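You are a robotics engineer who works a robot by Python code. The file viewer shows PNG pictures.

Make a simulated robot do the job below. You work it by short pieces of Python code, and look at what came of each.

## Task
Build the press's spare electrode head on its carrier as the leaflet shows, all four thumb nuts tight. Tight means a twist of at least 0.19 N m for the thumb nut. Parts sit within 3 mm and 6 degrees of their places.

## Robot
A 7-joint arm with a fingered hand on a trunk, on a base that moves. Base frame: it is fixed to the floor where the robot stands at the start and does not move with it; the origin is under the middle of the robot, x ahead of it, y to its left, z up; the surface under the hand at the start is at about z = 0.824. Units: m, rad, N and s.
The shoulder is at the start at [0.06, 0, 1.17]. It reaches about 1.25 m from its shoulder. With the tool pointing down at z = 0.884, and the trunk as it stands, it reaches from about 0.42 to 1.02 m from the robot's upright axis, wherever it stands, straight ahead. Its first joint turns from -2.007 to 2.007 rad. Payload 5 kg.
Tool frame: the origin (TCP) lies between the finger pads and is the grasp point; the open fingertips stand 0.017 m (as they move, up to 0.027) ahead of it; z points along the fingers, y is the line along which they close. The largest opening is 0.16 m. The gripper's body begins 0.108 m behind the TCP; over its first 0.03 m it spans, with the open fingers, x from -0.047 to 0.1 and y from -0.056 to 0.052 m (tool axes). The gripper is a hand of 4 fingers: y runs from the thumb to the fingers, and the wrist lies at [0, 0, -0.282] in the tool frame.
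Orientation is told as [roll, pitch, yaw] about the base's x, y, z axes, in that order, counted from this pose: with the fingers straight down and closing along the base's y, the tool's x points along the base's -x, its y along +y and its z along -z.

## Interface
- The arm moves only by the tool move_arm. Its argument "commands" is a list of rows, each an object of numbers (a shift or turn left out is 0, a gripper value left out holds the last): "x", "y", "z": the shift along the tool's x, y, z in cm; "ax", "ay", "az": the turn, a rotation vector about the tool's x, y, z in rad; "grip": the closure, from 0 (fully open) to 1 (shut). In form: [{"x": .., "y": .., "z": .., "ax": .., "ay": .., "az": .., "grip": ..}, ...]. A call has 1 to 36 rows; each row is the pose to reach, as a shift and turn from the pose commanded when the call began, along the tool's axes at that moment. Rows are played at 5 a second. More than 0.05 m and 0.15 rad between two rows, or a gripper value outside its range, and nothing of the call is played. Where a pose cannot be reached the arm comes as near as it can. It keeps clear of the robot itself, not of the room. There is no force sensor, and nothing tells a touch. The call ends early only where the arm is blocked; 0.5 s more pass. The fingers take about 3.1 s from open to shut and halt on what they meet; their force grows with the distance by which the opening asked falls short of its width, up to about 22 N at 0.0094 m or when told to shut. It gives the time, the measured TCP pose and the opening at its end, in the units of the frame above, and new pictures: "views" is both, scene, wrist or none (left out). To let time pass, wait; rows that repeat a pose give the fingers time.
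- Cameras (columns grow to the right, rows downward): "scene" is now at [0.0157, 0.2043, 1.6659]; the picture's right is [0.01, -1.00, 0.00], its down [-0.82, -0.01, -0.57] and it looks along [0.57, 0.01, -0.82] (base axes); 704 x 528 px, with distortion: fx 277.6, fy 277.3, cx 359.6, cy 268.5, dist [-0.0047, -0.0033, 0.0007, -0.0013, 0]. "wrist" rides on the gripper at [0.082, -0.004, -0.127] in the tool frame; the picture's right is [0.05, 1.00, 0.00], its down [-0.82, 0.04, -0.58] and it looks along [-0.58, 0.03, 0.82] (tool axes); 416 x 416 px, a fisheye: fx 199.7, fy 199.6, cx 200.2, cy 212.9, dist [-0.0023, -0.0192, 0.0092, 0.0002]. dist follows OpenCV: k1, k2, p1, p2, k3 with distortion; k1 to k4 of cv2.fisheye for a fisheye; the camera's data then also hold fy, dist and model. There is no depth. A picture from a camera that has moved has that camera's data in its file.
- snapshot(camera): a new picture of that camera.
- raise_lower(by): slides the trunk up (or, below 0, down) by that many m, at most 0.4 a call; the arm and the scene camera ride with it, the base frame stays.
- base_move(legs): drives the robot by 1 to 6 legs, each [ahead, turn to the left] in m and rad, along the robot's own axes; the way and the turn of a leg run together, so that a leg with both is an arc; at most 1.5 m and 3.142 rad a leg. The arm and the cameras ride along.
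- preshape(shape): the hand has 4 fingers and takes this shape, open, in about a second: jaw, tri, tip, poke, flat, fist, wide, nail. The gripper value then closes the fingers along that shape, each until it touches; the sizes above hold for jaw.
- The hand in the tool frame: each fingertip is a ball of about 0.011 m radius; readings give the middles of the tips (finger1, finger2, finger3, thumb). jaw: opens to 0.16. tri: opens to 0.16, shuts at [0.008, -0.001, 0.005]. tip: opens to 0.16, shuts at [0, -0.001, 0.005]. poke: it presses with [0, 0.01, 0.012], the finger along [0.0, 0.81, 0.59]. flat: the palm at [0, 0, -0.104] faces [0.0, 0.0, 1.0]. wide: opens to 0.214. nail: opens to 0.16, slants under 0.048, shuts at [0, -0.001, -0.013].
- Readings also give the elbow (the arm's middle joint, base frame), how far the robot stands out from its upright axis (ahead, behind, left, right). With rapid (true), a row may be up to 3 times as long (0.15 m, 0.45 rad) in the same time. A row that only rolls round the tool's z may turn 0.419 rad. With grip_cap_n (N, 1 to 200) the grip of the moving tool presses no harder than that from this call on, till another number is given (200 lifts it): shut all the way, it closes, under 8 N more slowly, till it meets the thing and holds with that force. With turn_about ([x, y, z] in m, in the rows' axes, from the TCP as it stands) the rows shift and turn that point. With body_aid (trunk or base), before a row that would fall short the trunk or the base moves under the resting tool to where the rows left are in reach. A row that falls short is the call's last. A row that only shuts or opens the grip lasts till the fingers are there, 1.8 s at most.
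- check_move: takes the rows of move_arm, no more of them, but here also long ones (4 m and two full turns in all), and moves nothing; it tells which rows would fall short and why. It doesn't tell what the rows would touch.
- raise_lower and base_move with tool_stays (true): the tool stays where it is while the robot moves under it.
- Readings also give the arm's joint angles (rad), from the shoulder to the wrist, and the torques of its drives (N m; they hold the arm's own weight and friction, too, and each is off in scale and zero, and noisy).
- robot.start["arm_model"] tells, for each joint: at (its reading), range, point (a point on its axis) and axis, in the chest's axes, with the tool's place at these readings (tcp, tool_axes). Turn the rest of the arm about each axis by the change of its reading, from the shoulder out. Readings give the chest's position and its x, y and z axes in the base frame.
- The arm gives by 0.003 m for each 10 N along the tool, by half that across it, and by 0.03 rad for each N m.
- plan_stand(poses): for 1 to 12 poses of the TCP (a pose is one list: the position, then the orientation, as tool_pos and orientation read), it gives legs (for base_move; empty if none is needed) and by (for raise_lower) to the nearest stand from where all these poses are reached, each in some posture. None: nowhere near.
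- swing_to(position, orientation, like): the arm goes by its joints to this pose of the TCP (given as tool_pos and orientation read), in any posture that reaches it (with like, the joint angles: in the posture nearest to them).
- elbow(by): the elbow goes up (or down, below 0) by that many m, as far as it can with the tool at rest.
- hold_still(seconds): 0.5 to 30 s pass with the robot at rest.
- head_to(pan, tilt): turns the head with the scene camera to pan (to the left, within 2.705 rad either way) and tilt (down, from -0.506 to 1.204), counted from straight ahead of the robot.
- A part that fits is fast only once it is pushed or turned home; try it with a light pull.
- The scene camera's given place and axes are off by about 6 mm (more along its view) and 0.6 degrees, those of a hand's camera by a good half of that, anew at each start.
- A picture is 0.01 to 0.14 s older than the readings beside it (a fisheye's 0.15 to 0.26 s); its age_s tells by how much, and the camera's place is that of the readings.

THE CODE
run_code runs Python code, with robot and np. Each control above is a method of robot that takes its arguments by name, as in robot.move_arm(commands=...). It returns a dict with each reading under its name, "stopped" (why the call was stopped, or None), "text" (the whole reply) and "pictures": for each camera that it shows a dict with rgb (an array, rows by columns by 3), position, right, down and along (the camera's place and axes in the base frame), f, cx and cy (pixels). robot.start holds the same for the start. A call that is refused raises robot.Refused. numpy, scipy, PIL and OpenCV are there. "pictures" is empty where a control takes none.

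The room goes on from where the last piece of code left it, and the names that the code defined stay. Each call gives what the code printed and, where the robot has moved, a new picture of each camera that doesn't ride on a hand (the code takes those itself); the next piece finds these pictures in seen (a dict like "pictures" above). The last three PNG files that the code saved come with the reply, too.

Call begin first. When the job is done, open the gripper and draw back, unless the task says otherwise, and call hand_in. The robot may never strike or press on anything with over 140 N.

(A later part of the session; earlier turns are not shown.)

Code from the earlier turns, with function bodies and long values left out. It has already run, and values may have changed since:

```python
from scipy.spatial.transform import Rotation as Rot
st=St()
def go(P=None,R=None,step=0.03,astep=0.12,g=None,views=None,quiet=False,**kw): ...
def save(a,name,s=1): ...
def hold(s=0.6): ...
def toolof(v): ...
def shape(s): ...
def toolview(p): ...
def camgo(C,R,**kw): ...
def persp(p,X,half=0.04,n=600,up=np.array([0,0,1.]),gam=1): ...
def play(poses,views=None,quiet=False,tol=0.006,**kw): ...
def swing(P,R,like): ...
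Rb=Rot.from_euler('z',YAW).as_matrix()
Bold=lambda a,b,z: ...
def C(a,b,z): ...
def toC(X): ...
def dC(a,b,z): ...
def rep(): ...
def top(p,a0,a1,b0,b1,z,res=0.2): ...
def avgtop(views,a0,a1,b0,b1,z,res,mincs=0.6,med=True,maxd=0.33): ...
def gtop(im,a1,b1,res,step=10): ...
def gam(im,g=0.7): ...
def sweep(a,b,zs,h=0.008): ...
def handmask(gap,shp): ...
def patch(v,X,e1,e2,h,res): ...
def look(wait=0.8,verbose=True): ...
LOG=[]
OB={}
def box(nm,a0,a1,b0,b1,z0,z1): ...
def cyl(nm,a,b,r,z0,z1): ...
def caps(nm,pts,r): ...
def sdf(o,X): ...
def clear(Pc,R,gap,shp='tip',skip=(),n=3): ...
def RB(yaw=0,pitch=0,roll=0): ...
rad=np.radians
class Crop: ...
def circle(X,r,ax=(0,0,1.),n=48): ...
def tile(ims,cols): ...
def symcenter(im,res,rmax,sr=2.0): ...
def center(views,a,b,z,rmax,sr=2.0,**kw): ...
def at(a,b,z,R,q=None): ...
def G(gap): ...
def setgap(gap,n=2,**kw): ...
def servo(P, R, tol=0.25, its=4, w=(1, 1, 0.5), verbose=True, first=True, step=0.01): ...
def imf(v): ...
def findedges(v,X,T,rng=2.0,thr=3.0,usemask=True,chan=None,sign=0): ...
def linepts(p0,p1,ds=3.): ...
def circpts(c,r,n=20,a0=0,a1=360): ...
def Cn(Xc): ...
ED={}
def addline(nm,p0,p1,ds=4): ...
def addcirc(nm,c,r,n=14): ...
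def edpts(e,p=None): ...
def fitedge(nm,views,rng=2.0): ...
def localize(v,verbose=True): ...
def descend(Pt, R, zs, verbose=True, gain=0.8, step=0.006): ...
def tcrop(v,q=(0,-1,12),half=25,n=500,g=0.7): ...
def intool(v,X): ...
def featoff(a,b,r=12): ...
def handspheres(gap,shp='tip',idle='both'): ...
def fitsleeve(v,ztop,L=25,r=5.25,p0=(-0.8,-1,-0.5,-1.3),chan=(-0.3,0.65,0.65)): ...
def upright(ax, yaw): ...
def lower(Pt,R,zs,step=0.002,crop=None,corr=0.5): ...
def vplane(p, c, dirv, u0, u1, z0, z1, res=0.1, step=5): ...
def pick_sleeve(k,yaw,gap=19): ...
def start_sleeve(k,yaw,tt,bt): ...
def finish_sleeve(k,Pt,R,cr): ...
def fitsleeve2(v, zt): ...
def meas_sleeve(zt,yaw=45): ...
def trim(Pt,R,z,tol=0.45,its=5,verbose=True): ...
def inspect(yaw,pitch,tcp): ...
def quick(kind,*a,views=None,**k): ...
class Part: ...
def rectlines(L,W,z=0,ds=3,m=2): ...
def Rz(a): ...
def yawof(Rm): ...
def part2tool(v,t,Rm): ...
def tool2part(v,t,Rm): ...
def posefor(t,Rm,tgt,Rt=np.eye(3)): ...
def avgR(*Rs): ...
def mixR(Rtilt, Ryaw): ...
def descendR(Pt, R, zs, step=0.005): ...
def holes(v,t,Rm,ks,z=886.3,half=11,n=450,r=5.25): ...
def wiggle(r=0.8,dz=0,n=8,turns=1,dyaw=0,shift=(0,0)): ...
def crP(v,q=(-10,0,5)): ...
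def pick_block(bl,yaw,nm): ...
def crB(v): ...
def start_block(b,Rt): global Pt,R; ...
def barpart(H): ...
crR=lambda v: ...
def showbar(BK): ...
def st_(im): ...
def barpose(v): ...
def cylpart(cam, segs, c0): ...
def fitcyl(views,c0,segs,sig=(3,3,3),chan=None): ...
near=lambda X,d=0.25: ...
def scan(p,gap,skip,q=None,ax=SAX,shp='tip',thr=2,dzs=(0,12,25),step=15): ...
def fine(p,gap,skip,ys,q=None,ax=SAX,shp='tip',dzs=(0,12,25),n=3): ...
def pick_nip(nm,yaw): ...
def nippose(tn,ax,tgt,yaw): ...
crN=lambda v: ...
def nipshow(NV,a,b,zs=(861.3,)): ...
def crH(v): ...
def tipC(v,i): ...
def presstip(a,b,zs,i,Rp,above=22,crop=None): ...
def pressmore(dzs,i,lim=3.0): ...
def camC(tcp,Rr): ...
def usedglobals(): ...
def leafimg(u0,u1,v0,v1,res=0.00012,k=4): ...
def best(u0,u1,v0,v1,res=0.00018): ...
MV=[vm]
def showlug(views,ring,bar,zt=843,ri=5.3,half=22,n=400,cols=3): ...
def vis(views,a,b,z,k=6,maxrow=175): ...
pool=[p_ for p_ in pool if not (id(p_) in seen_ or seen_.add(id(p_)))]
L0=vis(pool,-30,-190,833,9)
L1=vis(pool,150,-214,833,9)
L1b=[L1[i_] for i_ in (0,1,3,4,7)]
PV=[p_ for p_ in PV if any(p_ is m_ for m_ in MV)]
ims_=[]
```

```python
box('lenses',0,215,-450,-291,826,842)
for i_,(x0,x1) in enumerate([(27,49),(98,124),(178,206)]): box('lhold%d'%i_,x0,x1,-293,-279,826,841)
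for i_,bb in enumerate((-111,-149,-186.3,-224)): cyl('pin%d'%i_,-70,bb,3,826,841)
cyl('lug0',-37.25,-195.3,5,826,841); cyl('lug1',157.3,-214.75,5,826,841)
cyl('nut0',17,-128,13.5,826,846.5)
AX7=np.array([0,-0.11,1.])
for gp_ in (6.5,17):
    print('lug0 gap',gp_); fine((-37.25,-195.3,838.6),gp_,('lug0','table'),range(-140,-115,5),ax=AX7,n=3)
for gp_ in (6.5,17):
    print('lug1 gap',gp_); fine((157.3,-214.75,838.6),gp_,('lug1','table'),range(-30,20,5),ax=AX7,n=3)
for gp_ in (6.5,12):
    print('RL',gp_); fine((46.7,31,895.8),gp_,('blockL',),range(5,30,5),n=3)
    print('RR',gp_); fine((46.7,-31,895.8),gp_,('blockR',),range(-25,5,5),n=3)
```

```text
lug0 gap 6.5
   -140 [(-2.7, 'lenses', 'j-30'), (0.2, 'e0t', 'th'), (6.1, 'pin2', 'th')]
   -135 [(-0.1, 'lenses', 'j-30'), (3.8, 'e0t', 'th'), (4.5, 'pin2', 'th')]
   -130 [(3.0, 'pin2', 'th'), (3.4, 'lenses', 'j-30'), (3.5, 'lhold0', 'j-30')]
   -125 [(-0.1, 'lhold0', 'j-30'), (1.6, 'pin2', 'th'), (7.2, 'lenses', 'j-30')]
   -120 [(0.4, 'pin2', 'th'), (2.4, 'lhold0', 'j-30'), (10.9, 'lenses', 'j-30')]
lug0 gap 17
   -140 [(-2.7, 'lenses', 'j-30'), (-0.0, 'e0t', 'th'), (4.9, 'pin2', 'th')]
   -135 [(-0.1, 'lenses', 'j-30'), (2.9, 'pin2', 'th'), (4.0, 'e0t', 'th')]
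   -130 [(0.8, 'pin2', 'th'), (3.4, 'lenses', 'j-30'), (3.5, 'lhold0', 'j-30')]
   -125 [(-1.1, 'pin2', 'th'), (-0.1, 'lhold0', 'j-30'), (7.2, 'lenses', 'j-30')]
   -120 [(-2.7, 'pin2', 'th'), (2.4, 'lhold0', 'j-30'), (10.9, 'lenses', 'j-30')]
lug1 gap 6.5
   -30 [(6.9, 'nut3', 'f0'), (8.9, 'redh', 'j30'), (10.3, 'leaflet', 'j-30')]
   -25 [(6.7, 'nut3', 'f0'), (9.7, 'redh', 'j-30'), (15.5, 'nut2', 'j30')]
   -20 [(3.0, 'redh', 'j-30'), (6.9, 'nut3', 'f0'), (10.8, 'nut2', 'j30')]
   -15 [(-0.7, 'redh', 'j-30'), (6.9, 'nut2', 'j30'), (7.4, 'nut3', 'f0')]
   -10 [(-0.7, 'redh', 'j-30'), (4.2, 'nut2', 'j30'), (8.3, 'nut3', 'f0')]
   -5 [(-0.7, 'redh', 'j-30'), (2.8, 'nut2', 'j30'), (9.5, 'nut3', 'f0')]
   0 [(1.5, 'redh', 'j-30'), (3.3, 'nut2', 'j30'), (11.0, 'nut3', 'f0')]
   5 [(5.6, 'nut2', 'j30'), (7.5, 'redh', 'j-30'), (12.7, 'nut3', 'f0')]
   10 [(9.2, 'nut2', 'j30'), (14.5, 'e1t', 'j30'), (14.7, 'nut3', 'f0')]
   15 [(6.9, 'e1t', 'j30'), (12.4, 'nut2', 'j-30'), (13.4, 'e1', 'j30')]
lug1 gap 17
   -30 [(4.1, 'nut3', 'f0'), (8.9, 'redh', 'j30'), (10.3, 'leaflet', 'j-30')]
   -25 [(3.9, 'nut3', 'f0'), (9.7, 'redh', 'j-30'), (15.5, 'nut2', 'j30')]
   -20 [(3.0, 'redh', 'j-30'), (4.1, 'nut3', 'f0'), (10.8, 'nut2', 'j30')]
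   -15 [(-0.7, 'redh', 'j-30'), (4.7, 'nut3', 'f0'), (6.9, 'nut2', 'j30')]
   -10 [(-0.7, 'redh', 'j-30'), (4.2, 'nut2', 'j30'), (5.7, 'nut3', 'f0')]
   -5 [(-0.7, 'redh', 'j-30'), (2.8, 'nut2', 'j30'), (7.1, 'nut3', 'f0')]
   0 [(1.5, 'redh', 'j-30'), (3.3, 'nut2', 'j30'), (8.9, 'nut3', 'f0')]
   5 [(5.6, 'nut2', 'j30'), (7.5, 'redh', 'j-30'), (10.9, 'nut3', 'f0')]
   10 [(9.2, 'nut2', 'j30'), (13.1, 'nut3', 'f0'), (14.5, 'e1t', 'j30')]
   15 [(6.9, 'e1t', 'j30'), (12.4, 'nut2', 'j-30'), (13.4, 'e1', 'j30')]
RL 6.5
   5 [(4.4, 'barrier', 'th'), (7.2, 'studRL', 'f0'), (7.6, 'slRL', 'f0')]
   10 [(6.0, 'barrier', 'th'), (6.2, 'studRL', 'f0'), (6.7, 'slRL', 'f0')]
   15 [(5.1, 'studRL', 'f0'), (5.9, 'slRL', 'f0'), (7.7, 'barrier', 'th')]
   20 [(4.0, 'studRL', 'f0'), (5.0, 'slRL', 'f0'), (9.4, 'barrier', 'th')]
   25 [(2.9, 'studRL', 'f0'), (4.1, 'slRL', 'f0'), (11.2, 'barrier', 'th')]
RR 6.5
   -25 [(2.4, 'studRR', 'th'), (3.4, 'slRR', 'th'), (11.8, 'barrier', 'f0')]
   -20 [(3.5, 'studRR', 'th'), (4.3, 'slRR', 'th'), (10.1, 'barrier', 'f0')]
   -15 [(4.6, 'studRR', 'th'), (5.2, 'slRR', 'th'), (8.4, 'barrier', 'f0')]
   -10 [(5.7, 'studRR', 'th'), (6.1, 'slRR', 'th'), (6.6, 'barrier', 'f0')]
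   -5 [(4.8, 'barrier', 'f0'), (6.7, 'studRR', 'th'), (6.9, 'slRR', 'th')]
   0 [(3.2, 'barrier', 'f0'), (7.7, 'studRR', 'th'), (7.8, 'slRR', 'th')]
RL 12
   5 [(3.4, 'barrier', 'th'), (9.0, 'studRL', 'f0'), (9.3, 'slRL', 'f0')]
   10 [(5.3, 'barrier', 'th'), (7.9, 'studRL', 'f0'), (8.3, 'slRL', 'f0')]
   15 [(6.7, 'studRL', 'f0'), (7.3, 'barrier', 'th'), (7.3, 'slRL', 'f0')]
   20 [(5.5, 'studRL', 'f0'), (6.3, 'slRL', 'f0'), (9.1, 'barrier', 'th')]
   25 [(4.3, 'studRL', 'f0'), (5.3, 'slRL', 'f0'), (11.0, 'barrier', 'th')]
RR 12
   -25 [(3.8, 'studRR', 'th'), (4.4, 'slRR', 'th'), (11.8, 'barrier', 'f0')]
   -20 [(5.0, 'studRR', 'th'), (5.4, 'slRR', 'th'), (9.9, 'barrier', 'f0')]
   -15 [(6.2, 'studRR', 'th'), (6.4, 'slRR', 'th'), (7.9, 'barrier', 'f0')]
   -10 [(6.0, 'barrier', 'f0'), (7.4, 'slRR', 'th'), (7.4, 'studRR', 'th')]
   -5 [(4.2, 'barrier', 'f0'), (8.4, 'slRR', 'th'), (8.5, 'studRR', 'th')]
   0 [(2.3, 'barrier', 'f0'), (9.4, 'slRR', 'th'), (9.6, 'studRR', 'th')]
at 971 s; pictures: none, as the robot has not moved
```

```python
LUGP=Part([],[((0,0,0),10.42,24,-140,140),((0,0,0),5.4,12,0,360),((-16.7,0,-12),4.85,10,0,360),((-16.7,0,-12),2.4,6,0,360)])
def tcpfor(t,Rm,tgt,RtC):
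    Rw=Rb@RtC@Rm.T
    return C(*tgt)-Rw@np.array(t)/1000, Rw
DOWN=np.diag([-1.,1.,-1.])
def RzC(deg): return Rot.from_euler('z',deg,degrees=True).as_matrix()
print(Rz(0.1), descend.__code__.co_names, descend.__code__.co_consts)
print('RL rev'); fine((46.7,31,895.8),12,('blockL',),range(-170,-150,5),n=3)
print('lug0 rev'); fine((-37.25,-195.3,838.4),16,('lug0','table'),range(45,70,5),n=3)
setgap(16,3)
R=upright(AX7,rad(-19)); Pt=at(157.3,-214.75,838.5,R)
go(C(80,-215,935),RB(rad(-80)),quiet=True)
go(Pt+np.array([0,0,0.07]),R,quiet=True)
descend(Pt,R,[45,28,18])
v=LOG[-1]
c_=Crop(v,C(150,-214.7,838),35,700,up=(0,0,1)); c_.circ(C(140.65,-214.7,829),10.42); c_.circ(C(157.3,-214.75,841),4.85)
save(c_.im,'a.png'); print([tipC(v,i).round(1) for i in range(4)])
```

```text
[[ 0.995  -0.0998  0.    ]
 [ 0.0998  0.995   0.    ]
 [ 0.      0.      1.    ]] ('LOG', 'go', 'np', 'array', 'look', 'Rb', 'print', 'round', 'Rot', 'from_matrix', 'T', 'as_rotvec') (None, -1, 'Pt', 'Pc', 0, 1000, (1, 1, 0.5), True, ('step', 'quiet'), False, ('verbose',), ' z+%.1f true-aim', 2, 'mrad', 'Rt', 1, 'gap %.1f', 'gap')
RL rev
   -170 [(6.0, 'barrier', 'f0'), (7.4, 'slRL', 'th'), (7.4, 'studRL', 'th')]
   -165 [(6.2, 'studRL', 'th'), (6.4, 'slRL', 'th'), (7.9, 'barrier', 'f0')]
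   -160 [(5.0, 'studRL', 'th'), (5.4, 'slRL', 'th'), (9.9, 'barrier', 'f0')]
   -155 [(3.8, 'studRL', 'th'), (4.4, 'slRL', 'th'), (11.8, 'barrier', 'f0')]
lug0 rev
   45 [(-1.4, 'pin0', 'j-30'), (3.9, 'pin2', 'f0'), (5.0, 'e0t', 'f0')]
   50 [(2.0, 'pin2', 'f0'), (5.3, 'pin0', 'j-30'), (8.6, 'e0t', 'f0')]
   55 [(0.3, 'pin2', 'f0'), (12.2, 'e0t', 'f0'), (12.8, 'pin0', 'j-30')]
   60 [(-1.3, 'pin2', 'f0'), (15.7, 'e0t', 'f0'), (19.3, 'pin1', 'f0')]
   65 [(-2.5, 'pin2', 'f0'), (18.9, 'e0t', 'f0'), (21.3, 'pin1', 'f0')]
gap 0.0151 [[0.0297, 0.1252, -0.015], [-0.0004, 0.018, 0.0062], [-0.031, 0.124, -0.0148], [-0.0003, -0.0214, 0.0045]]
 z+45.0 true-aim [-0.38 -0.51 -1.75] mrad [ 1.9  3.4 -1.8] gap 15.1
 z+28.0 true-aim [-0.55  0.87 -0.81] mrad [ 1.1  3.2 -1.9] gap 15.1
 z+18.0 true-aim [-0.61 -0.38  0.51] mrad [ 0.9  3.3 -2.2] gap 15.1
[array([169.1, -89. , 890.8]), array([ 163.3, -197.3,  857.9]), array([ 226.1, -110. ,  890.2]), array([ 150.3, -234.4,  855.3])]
at 983 s; pictures: scene, a.png
```

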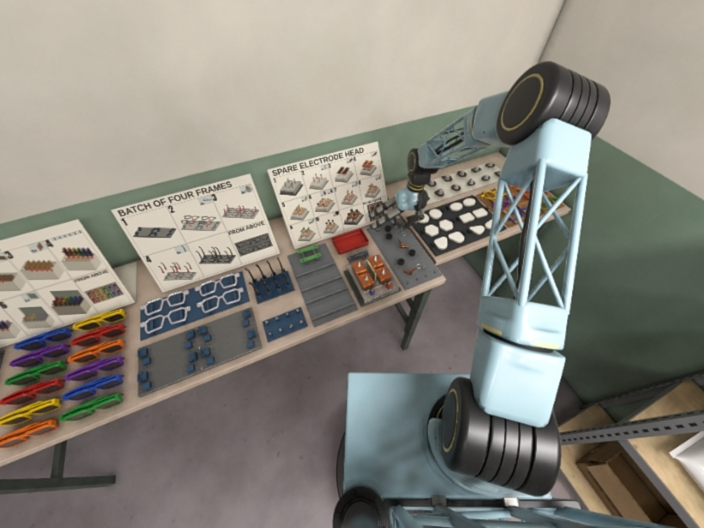

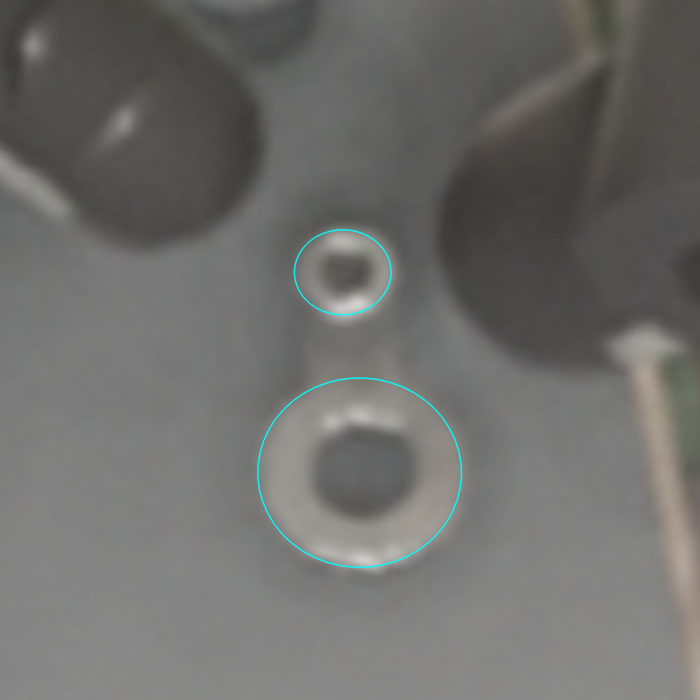

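```python
ED['lugo1']['on']=False; featoff(141,-215,16); featoff(158,-215,14)
descend(Pt,R,[8,3,0.2])
v=LOG[-1]; print([tipC(v,i).round(1) for i in range(4)])
play([(st.P,st.R,1.0)]*2,grip_cap_n=12,quiet=True); hold(0.6)
vg=look(); print([tipC(vg,i).round(1) for i in range(4)], vg['gap'])
go(st.P+np.array([0,0,0.012]),st.R,step=0.004,quiet=True)
go(st.P+np.array([0,0,0.035]),st.R,step=0.012,quiet=True)
vl=look(); print(vl['gap'])
tl0,Rl0=part2tool(vg,np.array([140.65,-214.7,829.0]),DOWN)
print(tl0,Rl0)
save(tile([tcrop(vg,(8,-1,10),25,500).im,tcrop(vl,(8,-1,10),25,500).im],2),'a.png')
```

```text
z+8.0 true-aim [ 0.66 -0.82 -0.71] mrad [ 0.9  3.  -1.3] gap 15.1
 z+3.0 true-aim [-0.85  0.95  0.57] mrad [-0.2  2.8 -2.2] gap 15.1
 z+0.2 true-aim [-0.3  -0.3   1.89] mrad [-3.5  4.6 -2.2] gap 15.5
[array([169.5, -88.8, 873.8]), array([ 163.6, -197.2,  841.4]), array([ 226.4, -109.8,  873.2]), array([ 150.7, -233.5,  839.8])]
loc n=6/47 TCP [ 157.47 -214.64  844.42] sd [0.12 0.07 0.18] -cmd [-1.21 -1.16  0.76] rot-cmd [-0.8  2.9 -2.1]
[array([ 159.8, -114. ,  851.3]), array([ 161.7, -202.8,  839. ]), array([ 217. , -133.7,  850.2]), array([ 152.4, -228.4,  839.8])] 5.7
loc n=6/89 TCP [ 157.67 -215.18  890.58] sd [0.11 0.08 0.19] -cmd [-1.01 -1.7  -0.09] rot-cmd [ 0.8  3.8 -1.8]
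5.7
[15.8323 -7.1964 14.774 ] [[ 0.9448  0.3275 -0.0025]
 [-0.3259  0.9393 -0.1077]
 [-0.0329  0.1026  0.9942]]
at 993 s; pictures: scene, a.png
```

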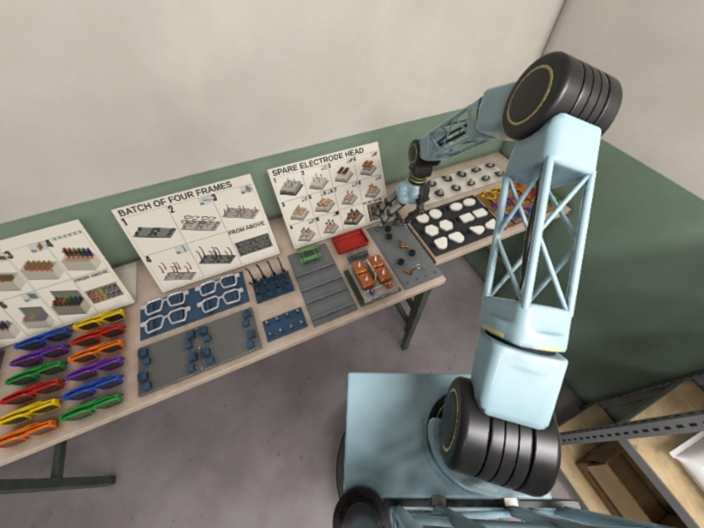

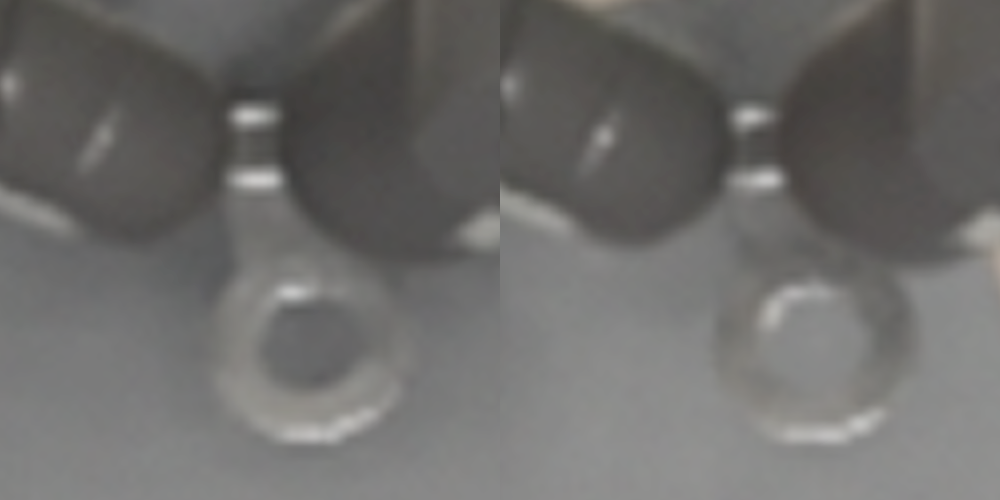

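```python
OB.pop('lug1')
go(st.P+np.array([0,0,0.04]),st.R,quiet=True)
R=upright(AX7,rad(-19))
go(at(170,-30,925,R),R,quiet=True)
go(at(168,0,900,R),R,quiet=True)
vt1=look()
res=LUGP.fit([vt1],tl0,Rl0,sig=(2,2,1,50,40,60))
tl,Rl=res
print(tl,Rot.from_matrix(Rl).as_rotvec()*1000, Rl[:,2])
c_=tcrop(vt1,(8,-4,10),22,600); LUGP.draw(c_,tl,Rl)
save(tile([tcrop(vt1,(8,-4,10),22,600).im,c_.im],2),'a.png')
```

```text
loc n=14/175 TCP [168.57   0.08 904.38] sd [0.08 0.06 0.07] -cmd [ 0.42 -0.34 -0.7 ] rot-cmd [1.4 3.1 0.1]
fit t [16.18 -8.14 14.74] d [ 0.4 -0.9 -0.   9.6  7.2  2. ] sd [ 0.4  0.1  0.8 37.6 31.3 59.8] n 32 res 0.17
[16.1839 -8.138  14.7378] [ 115.6207   24.3766 -331.8189] [ 0.0049 -0.1172  0.9931]
at 998 s; pictures: scene, a.png
```

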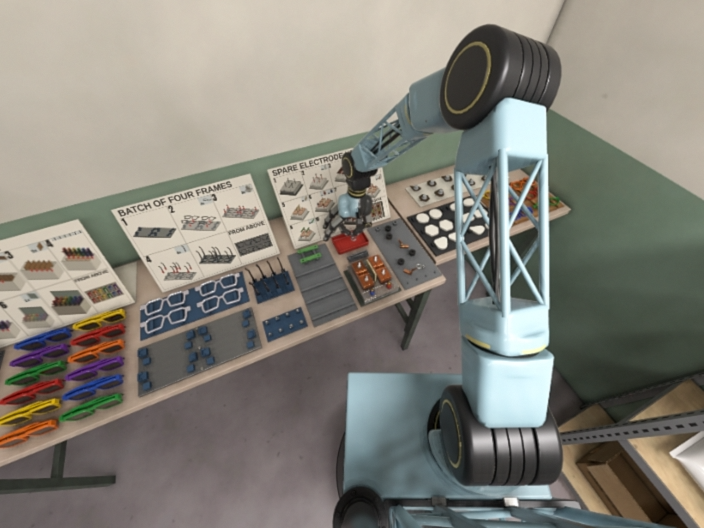

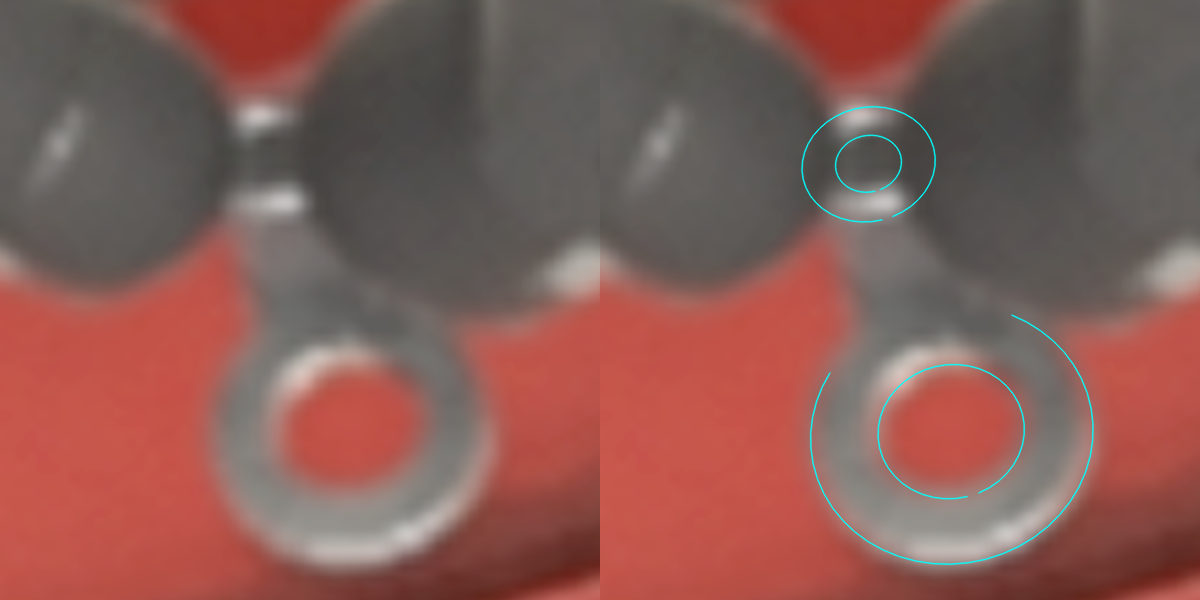

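```python
tl=np.array([15.85,-8.1,14.77])
Pt,R=tcpfor(tl,Rl,(30,-31,886.2),DOWN)
print(toC(Pt), [clear(toC(Pt)+np.array([0,0,z_]),R,6,'tip',skip=('blockR',),n=3) for z_ in (0,10,25)])
go(st.P+np.array([0,0,0.045]),st.R,quiet=True)
go(Pt+np.array([0,0,0.055]),R,quiet=True)
descend(Pt,R,[40,29])
def crL(v,b=-31,half=24,n=500):
    c_=Crop(v,C(34,b,892),half,n,up=(0,0,1))
    c_.circ(C(30,b,886.3),5.25,col=(255,255,0)); c_.circ(C(30,b,905),3,col=(255,255,0))
    t_,R_=tool2part(v,tl,Rl)
    c_.circ(C(*t_),10.42); c_.circ(C(*t_),5.4)
    return c_.im
save(tile([crL(LOG[-2]),crL(LOG[-1])],2),'a.png')
```

```text
[ 46.9699 -30.1818 901.8952] [[(3.4, 'studRR', 'th'), (4.5, 'slRR', 'th'), (10.0, 'barrier', 'f0')], [(3.4, 'studRR', 'th'), (12.0, 'slRR', 'th'), (12.8, 'barrier', 'f0')], [(8.4, 'studRR', 'th'), (21.1, 'barrier', 'f0'), (25.5, 'slRR', 'th')]]
 z+40.0 true-aim [-0.46 -1.18  1.06] mrad [2.9 0.3 1.2] gap 5.7
 z+29.0 true-aim [ 0.44 -0.06  0.24] mrad [ 2.5 -0.2  1.6] gap 5.7
at 1004 s; pictures: scene, a.png
```

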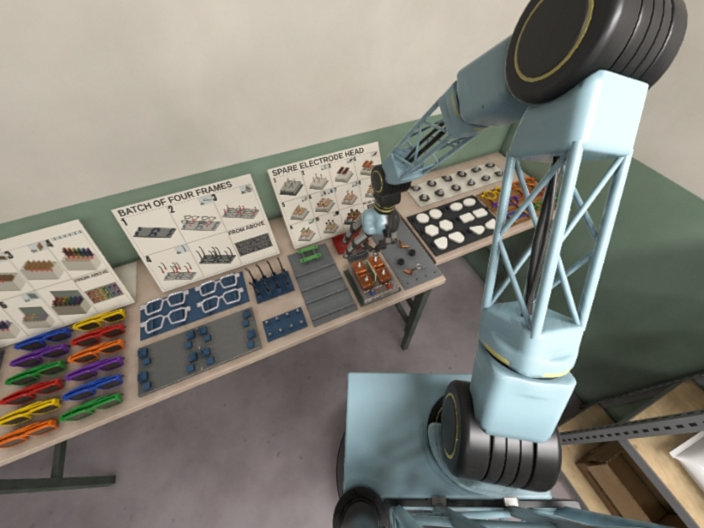

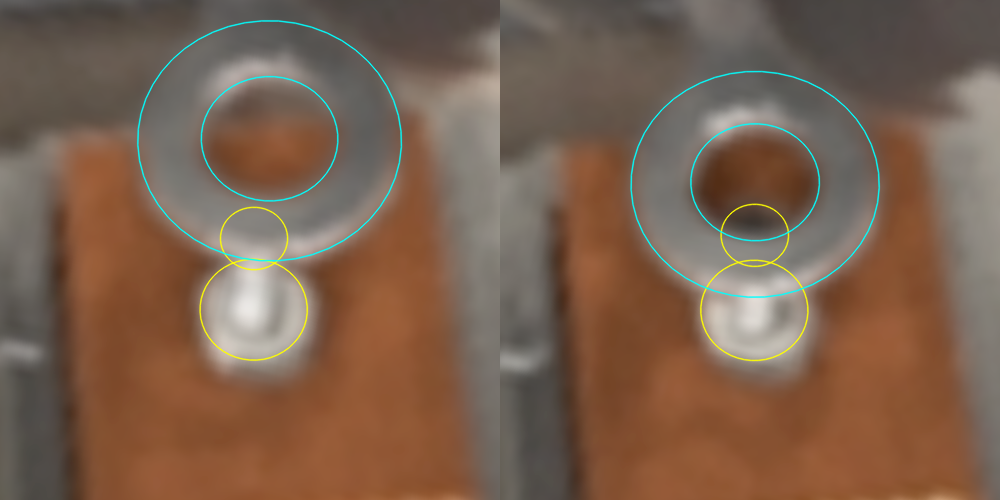

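```python
descend(Pt,R,[22,14,7])
trim(Pt,R,5,tol=0.45,its=4)
va=LOG[-1]
lower(Pt,R,[3.5,2.2,1.0],corr=0.3)
vb=LOG[-1]
save(tile([crL(va),crL(vb)],2),'a.png')
```

```text
z+22.0 true-aim [-0.54  0.34  0.16] mrad [ 2.2 -1.2  1.7] gap 5.7
 z+14.0 true-aim [ 0.08  0.3  -0.27] mrad [ 2.3 -1.   2.1] gap 5.7
 z+7.0 true-aim [ 0.55  0.54 -0.24] mrad [ 2.3 -0.1  1.6] gap 5.7
  trim by [-0.33 -0.32 -0.53] -> [ 0.1  -0.3   1.57]
 cmd z+3.5 true [ 0.28 -0.22  3.95] dz 0.45 mrad [ 2.5 -0.5  1.8] gap 5.7 tq [-32.79, -10.1, -0.42]
 cmd z+2.2 true [-0.87 -0.7   1.8 ] dz -0.40 mrad [2.7 0.1 1.7] gap 5.7 tq [-32.84, -9.61, -0.43]
 cmd z+1.0 true [-0.3   0.32  1.58] dz 0.58 mrad [2.1 0.1 1.5] gap 5.7 tq [-31.83, -10.36, -0.45]
at 1013 s; pictures: scene, a.png
```

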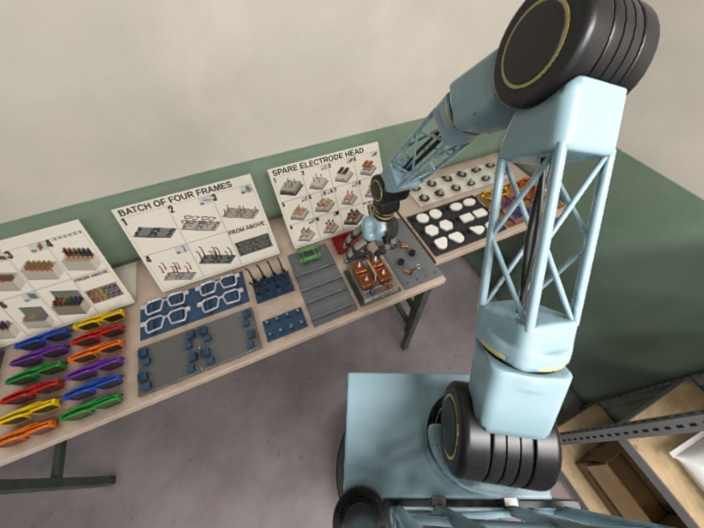

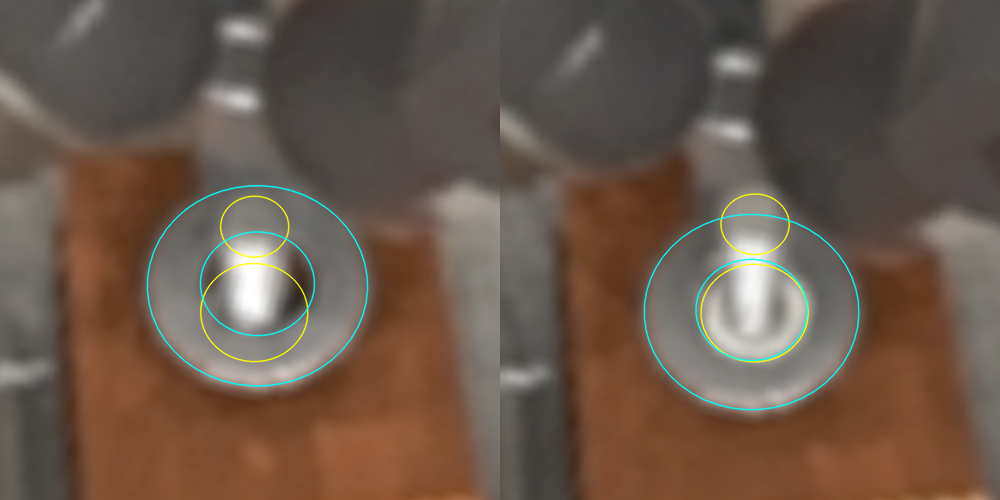

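```python
lower(Pt,R,[0.2],corr=0.0)
va=LOG[-1]
setgap(12.5,3)
vb=look()
go(st.P+np.array([0,0,0.006]),st.R,step=0.003,quiet=True)
go(st.P+np.array([0,0,0.03]),st.R,step=0.01,quiet=True)
vc=look()
def crL2(v,b=-31,half=24,n=500,yawd=0):
    c_=Crop(v,C(38,b,890),half,n,up=(0,0,1))
    c_.circ(C(30,b,886.2),10.42); c_.circ(C(30+16.7*np.cos(rad(yawd)),b+16.7*np.sin(rad(yawd)),898.2),4.85)
    return c_.im
save(tile([crL2(va),crL2(vb),crL2(vc)],3),'a.png')
```

```text
cmd z+0.2 true [-0.44 -0.49  0.63] dz 0.43 mrad [ 2.2 -0.2  1.6] gap 5.7 tq [-32.37, -10.18, -0.48]
gap 0.014 [[0.0303, 0.095, 0.0044], [-0.0001, 0.0146, 0.0067], [-0.0298, 0.0936, 0.0043], [0.0007, -0.0187, 0.0017]]
loc n=5/267 TCP [ 46.59 -30.59 902.62] sd [0.09 0.07 0.08] -cmd [-0.25 -1.4   0.52] rot-cmd [1.8 0.  1.3]
loc n=9/319 TCP [ 46.46 -31.12 937.86] sd [0.1  0.09 0.08] -cmd [-0.38 -1.93 -0.24] rot-cmd [3.1 0.2 1.6]
at 1019 s; pictures: scene, a.png
```

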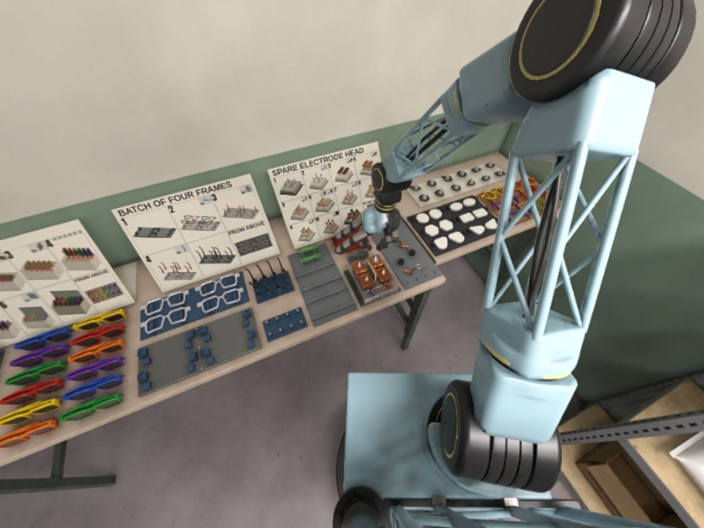

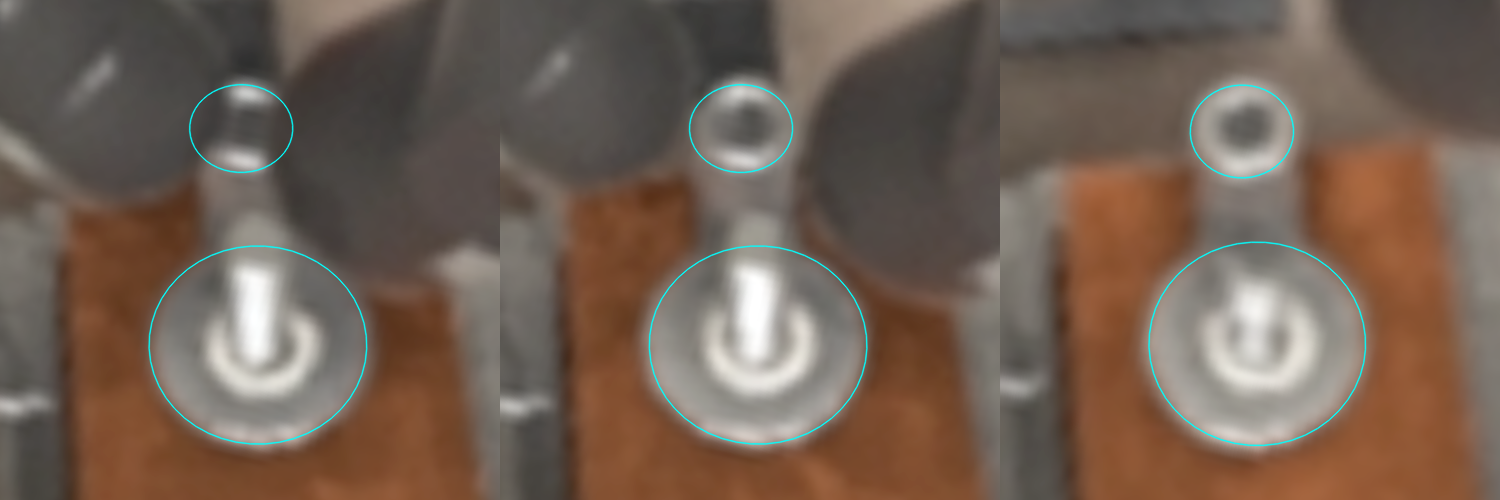

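```python
cyl('lugR',46.7,-31,5,883,898.3); cyl('lugRr',30,-31,10.5,883,886.3); featoff(30,-31,14); featoff(46,-31,10)
fine((-37.25,-195.3,839.3),15,('lug0','table'),range(46,58,2),ax=AX7,n=3)
go(st.P+np.array([0,0,0.02]),st.R,quiet=True)
setgap(15.5,3)
R=upright(AX7,rad(50)); Pt=at(-37.25,-195.3,838.5,R)
go(C(0,-140,960),RB(rad(20)),quiet=True)
go(Pt+np.array([0,0,0.085]),R,quiet=True)
descend(Pt,R,[55,35,20])
v=LOG[-1]
c_=Crop(v,C(-32,-192,838),45,800,up=(0,0,1)); c_.circ(C(-23.5,-185.9,829),10.42); c_.circ(C(-37.25,-195.3,840.7),4.85); c_.cyl(C(-70,-186.3,826),C(-70,-186.3,840),2.5)
save(c_.im,'a.png'); print([tipC(v,i).round(1) for i in range(4)])
```

```text
46 [(1.6, 'pin0', 'j-30'), (4.2, 'pin2', 'f0'), (6.0, 'e0t', 'f0')]
   48 [(3.5, 'pin2', 'f0'), (3.9, 'pin0', 'j-30'), (7.4, 'e0t', 'f0')]
   50 [(2.8, 'pin2', 'f0'), (6.5, 'pin0', 'j-30'), (8.7, 'e0t', 'f0')]
   52 [(2.2, 'pin2', 'f0'), (9.3, 'pin0', 'j-30'), (10.1, 'e0t', 'f0')]
   54 [(1.6, 'pin2', 'f0'), (11.5, 'e0t', 'f0'), (12.1, 'pin0', 'j-30')]
   56 [(1.0, 'pin2', 'f0'), (12.9, 'e0t', 'f0'), (15.1, 'pin0', 'j-30')]
gap 0.0161 [[0.0302, 0.1241, -0.0154], [0.0007, 0.0178, 0.0058], [-0.0301, 0.1229, -0.0117], [-0.0001, -0.0203, 0.0032]]
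 z+55.0 true-aim [0.02 0.61 0.2 ] mrad [ 3.4 -1.4  2. ] gap 16.1
 z+35.0 true-aim [-0.01 -0.69 -0.27] mrad [ 3.3 -0.2 -0. ] gap 16.1
 z+20.0 true-aim [ 0.24  0.14 -1.31] mrad [ 4.5 -0.8 -0.2] gap 16.1
[array([-150. , -139.9,  891.3]), array([ -51.8, -183.6,  858.5]), array([-110.6,  -94.2,  887.7]), array([ -22.1, -207.5,  856.8])]
at 1030 s; pictures: scene, a.png
```

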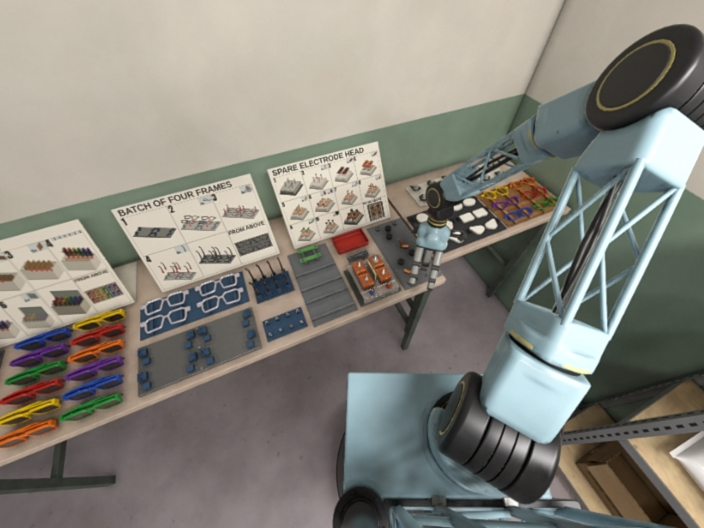

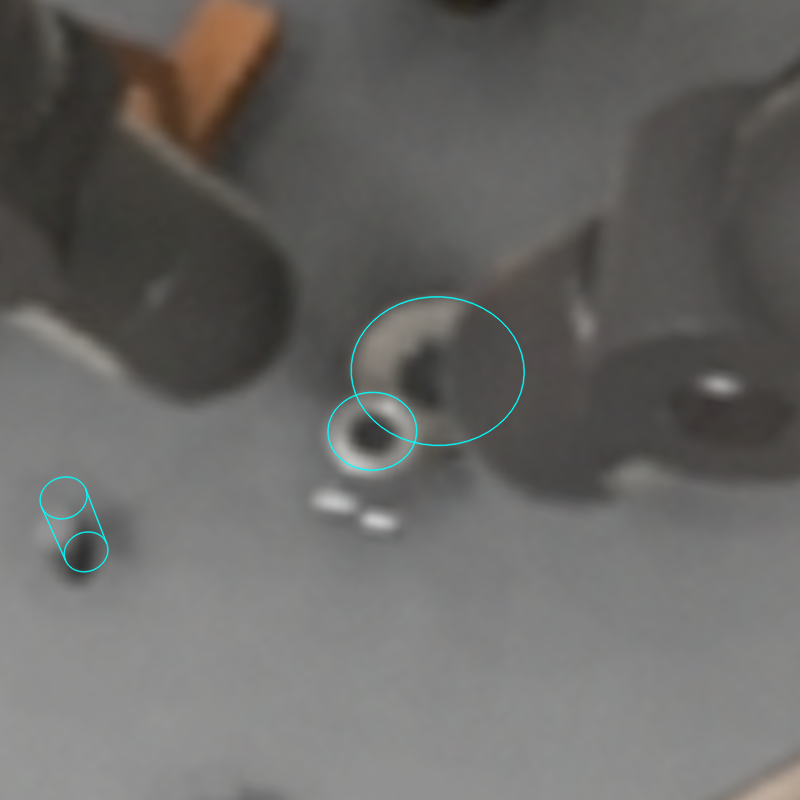

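```python
ED['lugo0']['on']=False; featoff(-24,-186,16); featoff(-37,-195,14)
descend(Pt,R,[9,4,0.8])
v=LOG[-1]; print([tipC(v,i).round(1) for i in range(4)])
play([(st.P,st.R,1.0)]*2,grip_cap_n=12,quiet=True); hold(0.6)
vg=look(); print([tipC(vg,i).round(1) for i in range(4)], vg['gap'])
go(st.P+np.array([0,0,0.012]),st.R,step=0.004,quiet=True)
go(st.P+np.array([0,0,0.045]),st.R,step=0.012,quiet=True)
vl=look(); print(vl['gap'])
tl0,Rl0=part2tool(vg,np.array([-23.5,-185.9,828.9]),RzC(-145.6)@DOWN)
print(tl0,Rl0)
ims_=[]
for v_ in (vg,vl):
    c_=tcrop(v_,(-6,-3,10),25,500); LUGP.draw(c_,tl0,Rl0); ims_.append(c_.im)
save(tile(ims_,2),'a.png')
```

```text
z+9.0 true-aim [-0.29 -0.02  0.91] mrad [2.2 0.8 0.5] gap 16.1
 z+4.0 true-aim [-0.14 -0.2  -0.99] mrad [ 2.8 -1.4 -0.1] gap 16.1
 z+0.8 true-aim [ 0.02 -0.54  1.2 ] mrad [ 2.4 -0.1 -0.7] gap 16.1
[array([-150.2, -140.5,  874.6]), array([ -52.1, -184.3,  841.8]), array([-110.8,  -94.8,  870.9]), array([ -22.3, -208.2,  840.1])]
loc n=0/73 TCP [ -37.57 -195.18  844.67] sd [0.11 0.36 0.3 ] -cmd [-0.54 -2.25 -0.16] rot-cmd [ 2.3 -0.3 -0.9]
[array([-129.6, -156.9,  851.9]), array([ -46.8, -187. ,  840.2]), array([ -91.2, -110.8,  850.9]), array([ -26.6, -204. ,  840.1])] 6.6
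loc n=0/122 TCP [ -36.46 -194.51  900.45] sd [0.14 0.3  0.29] -cmd [ 0.56 -1.58 -1.37] rot-cmd [3.4 1.5 1.3]
6.5
[-16.1202  -6.5155  15.174 ] [[-0.9634  0.2681  0.002 ]
 [-0.2666 -0.9574 -0.1106]
 [-0.0277 -0.1071  0.9939]]
at 1040 s; pictures: scene, a.png
```

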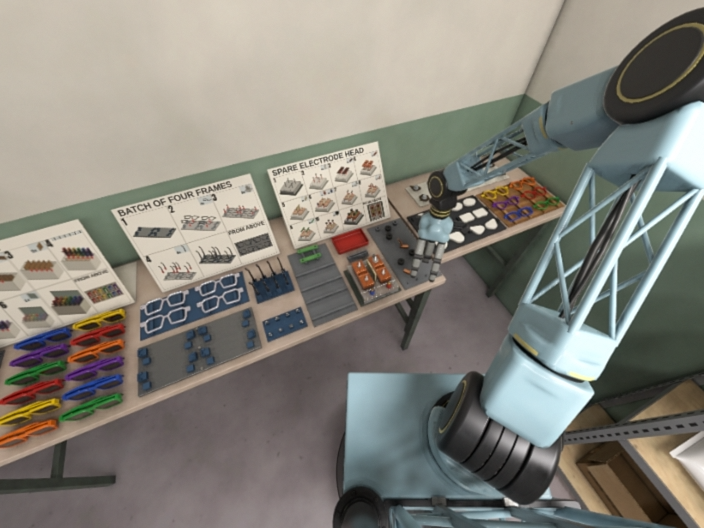

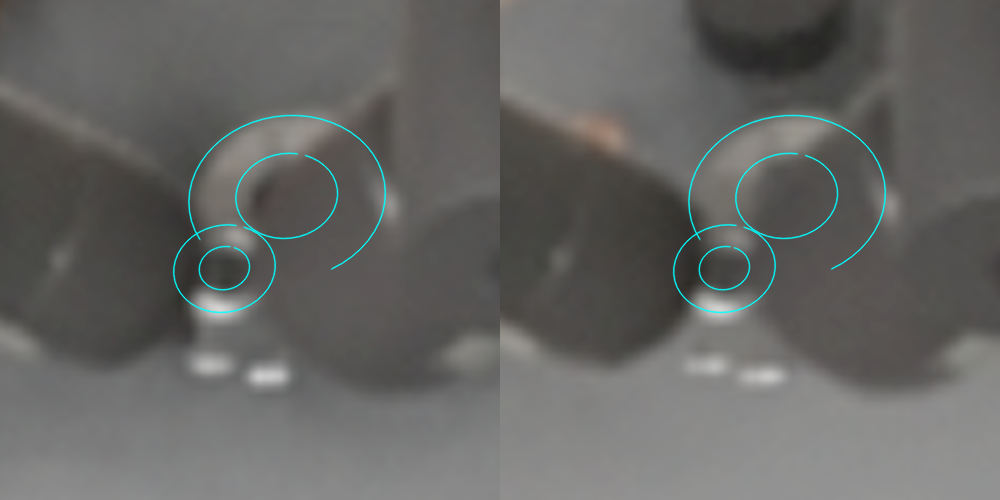

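```python
OB.pop('lug0')
go(st.P+np.array([0,0,0.05]),st.R,quiet=True)
go(at(60,-120,965,upright(AX7,rad(-20))),upright(AX7,rad(-20)),quiet=True)
go(at(130,-20,960,upright(AX7,rad(-100))),upright(AX7,rad(-100)),quiet=True)
Rr=upright(AX7,rad(-164.5))
print(clear(toC(at(160,0,935,Rr)),Rr,6,'tip'), toC(at(160,0,935,Rr)+Rr@np.array([0.1,0,-0.13])))
go(at(150,0,945,Rr),Rr,quiet=True)
print(np.round(st.r['joint angles'],2))
vt1=look()
LUGQ=Part([],[((0,0,0),10.42,14,-110,10),((-16.7,0,-12),4.85,4,150,210)])
c_=tcrop(vt1,(-6,-3,10),22,600); LUGP.draw(c_,tl0,Rl0); c2_=tcrop(vt1,(-6,-3,10),22,600); LUGQ.draw(c2_,tl0,Rl0)
save(tile([c2_.im,c_.im],2),'a.png')
```

```text
[(74.9, 'leaflet', 'j30'), (76.9, 'tray', 'th'), (87.6, 'bholder', 'th')] [ 252.684    39.9901 1069.2999]
[-0.66  0.67 -0.36  1.77  0.18  0.7   1.11]
loc n=23/265 TCP [152.21  -2.79 949.32] sd [0.06 0.07 0.07] -cmd [ 2.09 -2.36 -0.76] rot-cmd [-1.2  2.  -2. ]
at 1049 s; pictures: scene, a.png
```

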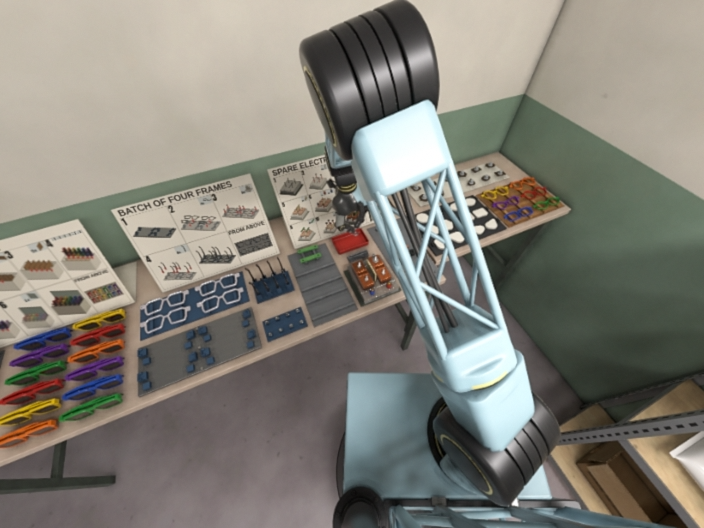

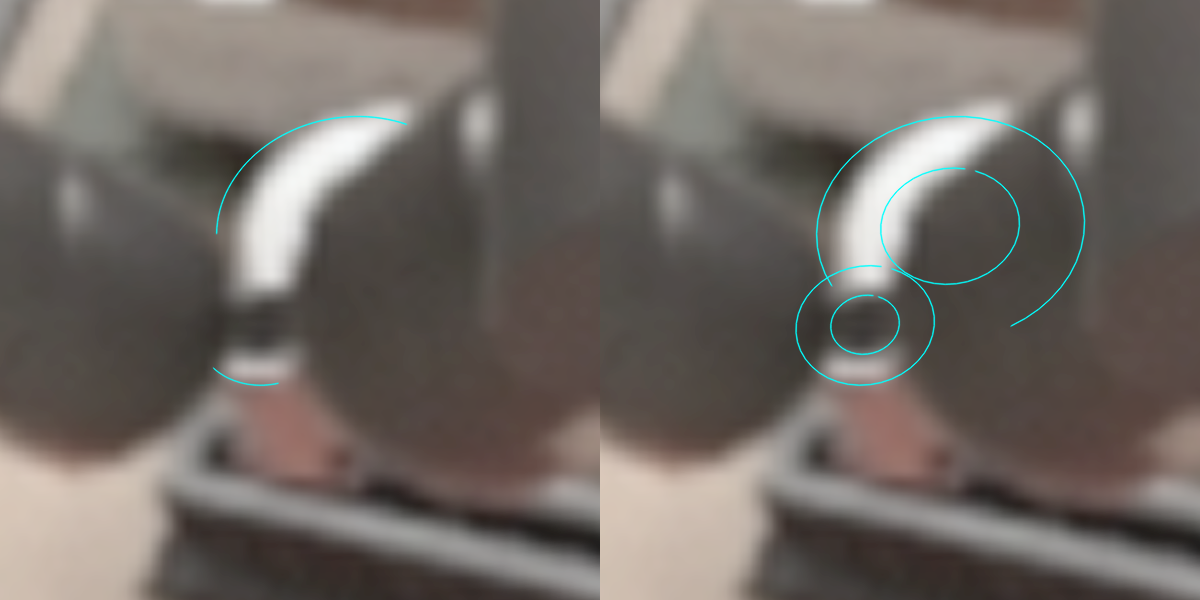

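```python
tl=tl0+np.array([0.1,-0.9,0]); Rl=Rot.from_rotvec([0,0,0.035]).as_matrix()@Rl0
print(tl+Rl@np.array([-16.7,0,-12]), tl0+Rl0@np.array([-16.7,0,-12]))
Pt,R=tcpfor(tl,Rl,(30,31,886.2),DOWN)
print(toC(Pt), [clear(toC(Pt)+np.array([0,0,z_]),R,6,'tip',skip=('blockL',),n=3) for z_ in (0,10,25)])
go(Pt+np.array([0,0,0.055]),R,quiet=True)
descend(Pt,R,[40,29])
ims_=[]
for v_ in LOG[-2:]:
    c_=tcrop(v_,(-6,-3,10),22,600); LUGP.draw(c_,tl,Rl); c_.circ(C(30,31,905),3,col=(255,255,0)); c_.circ(C(30,31,886.3),5.25,col=(255,255,0)); ims_.append(c_.im)
save(tile(ims_,2),'a.png')
```

```text
[-0.1677 -1.077   3.7105] [-0.0556 -0.7356  3.7105]
[ 47.0803  30.4274 902.0057] [[(4.0, 'studRL', 'th'), (5.1, 'slRL', 'th'), (9.8, 'barrier', 'f0')], [(4.0, 'studRL', 'th'), (12.5, 'slRL', 'th'), (12.7, 'barrier', 'f0')], [(8.9, 'studRL', 'th'), (21.1, 'barrier', 'f0'), (25.9, 'slRL', 'th')]]
 z+40.0 true-aim [ 0.06 -0.35 -0.37] mrad [-0.7  2.2 -5.8] gap 6.5
 z+29.0 true-aim [-1.16 -0.44 -0.19] mrad [-1.5  1.6 -5.8] gap 6.5
at 1054 s; pictures: scene, a.png
```

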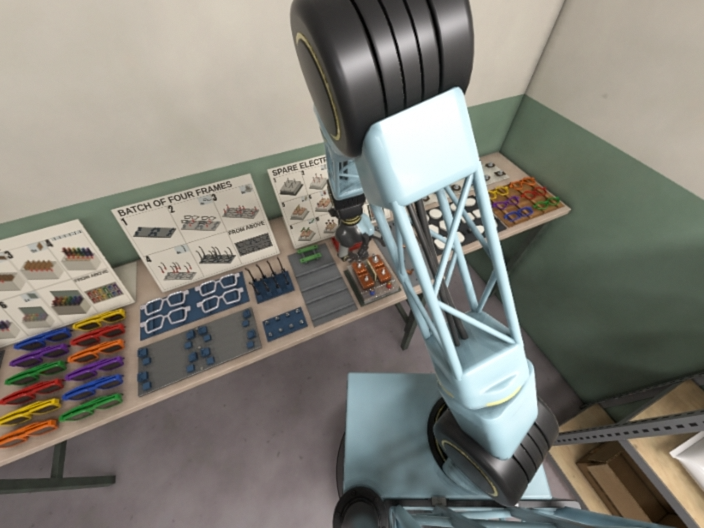

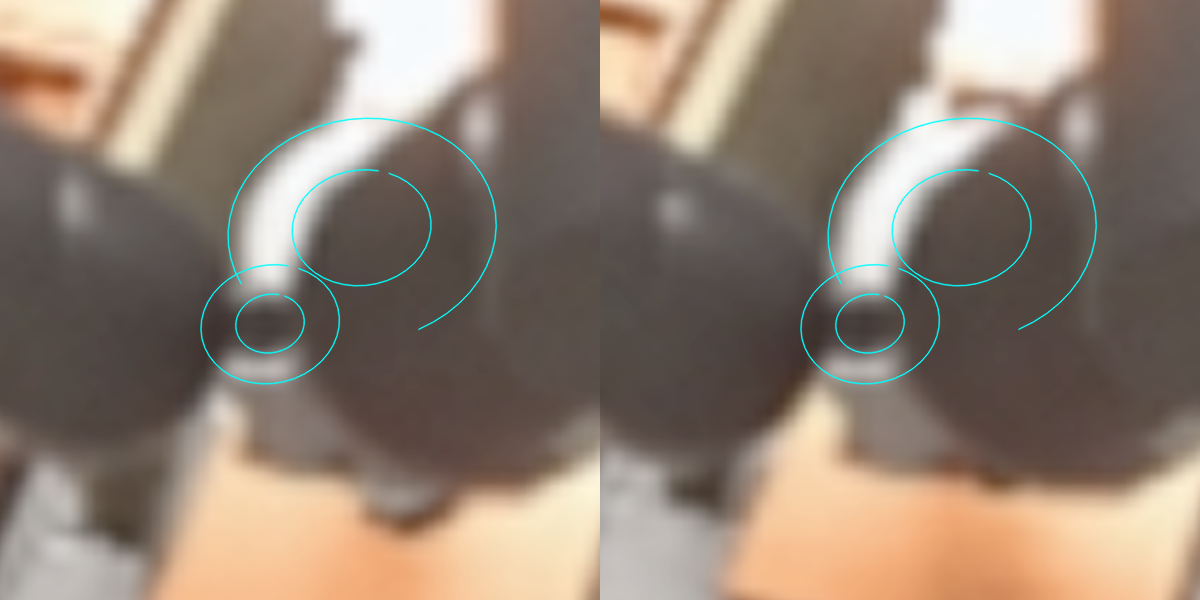

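```python
descend(Pt,R,[22,14,7])
trim(Pt,R,5,tol=0.45,its=4)
va=LOG[-1]
lower(Pt,R,[3.5,2.2,1.0],corr=0.3)
vb=LOG[-1]
ims_=[]
for v_ in (va,vb):
    c_=tcrop(v_,(-6,-3,10),22,600); LUGP.draw(c_,tl,Rl); ims_.append(c_.im)
save(tile(ims_,2),'a.png')
```

```text
z+22.0 true-aim [0.68 0.4  0.28] mrad [-0.4  1.6 -6.4] gap 5.8
 z+14.0 true-aim [-0.48  0.08  0.05] mrad [-0.7  3.1 -6.7] gap 5.8
 z+7.0 true-aim [-0.18  0.67 -0.29] mrad [-0.9  2.2 -6.2] gap 5.8
  trim by [ 0.11 -0.4  -0.51] -> [-0.31 -0.05  1.49]
 cmd z+3.5 true [ 0.5  -1.12  3.36] dz -0.14 mrad [-0.6  2.9 -6.3] gap 5.8 tq [-32.76, -10.47, -0.4]
 cmd z+2.2 true [ 0.09 -0.3   2.78] dz 0.58 mrad [-0.7  2.8 -6.2] gap 5.8 tq [-31.65, -10.47, -0.45]
 cmd z+1.0 true [0.26 0.02 1.7 ] dz 0.70 mrad [-1.5  3.4 -6.5] gap 5.9 tq [-31.13, -9.91, -0.48]
at 1063 s; pictures: scene, a.png
```

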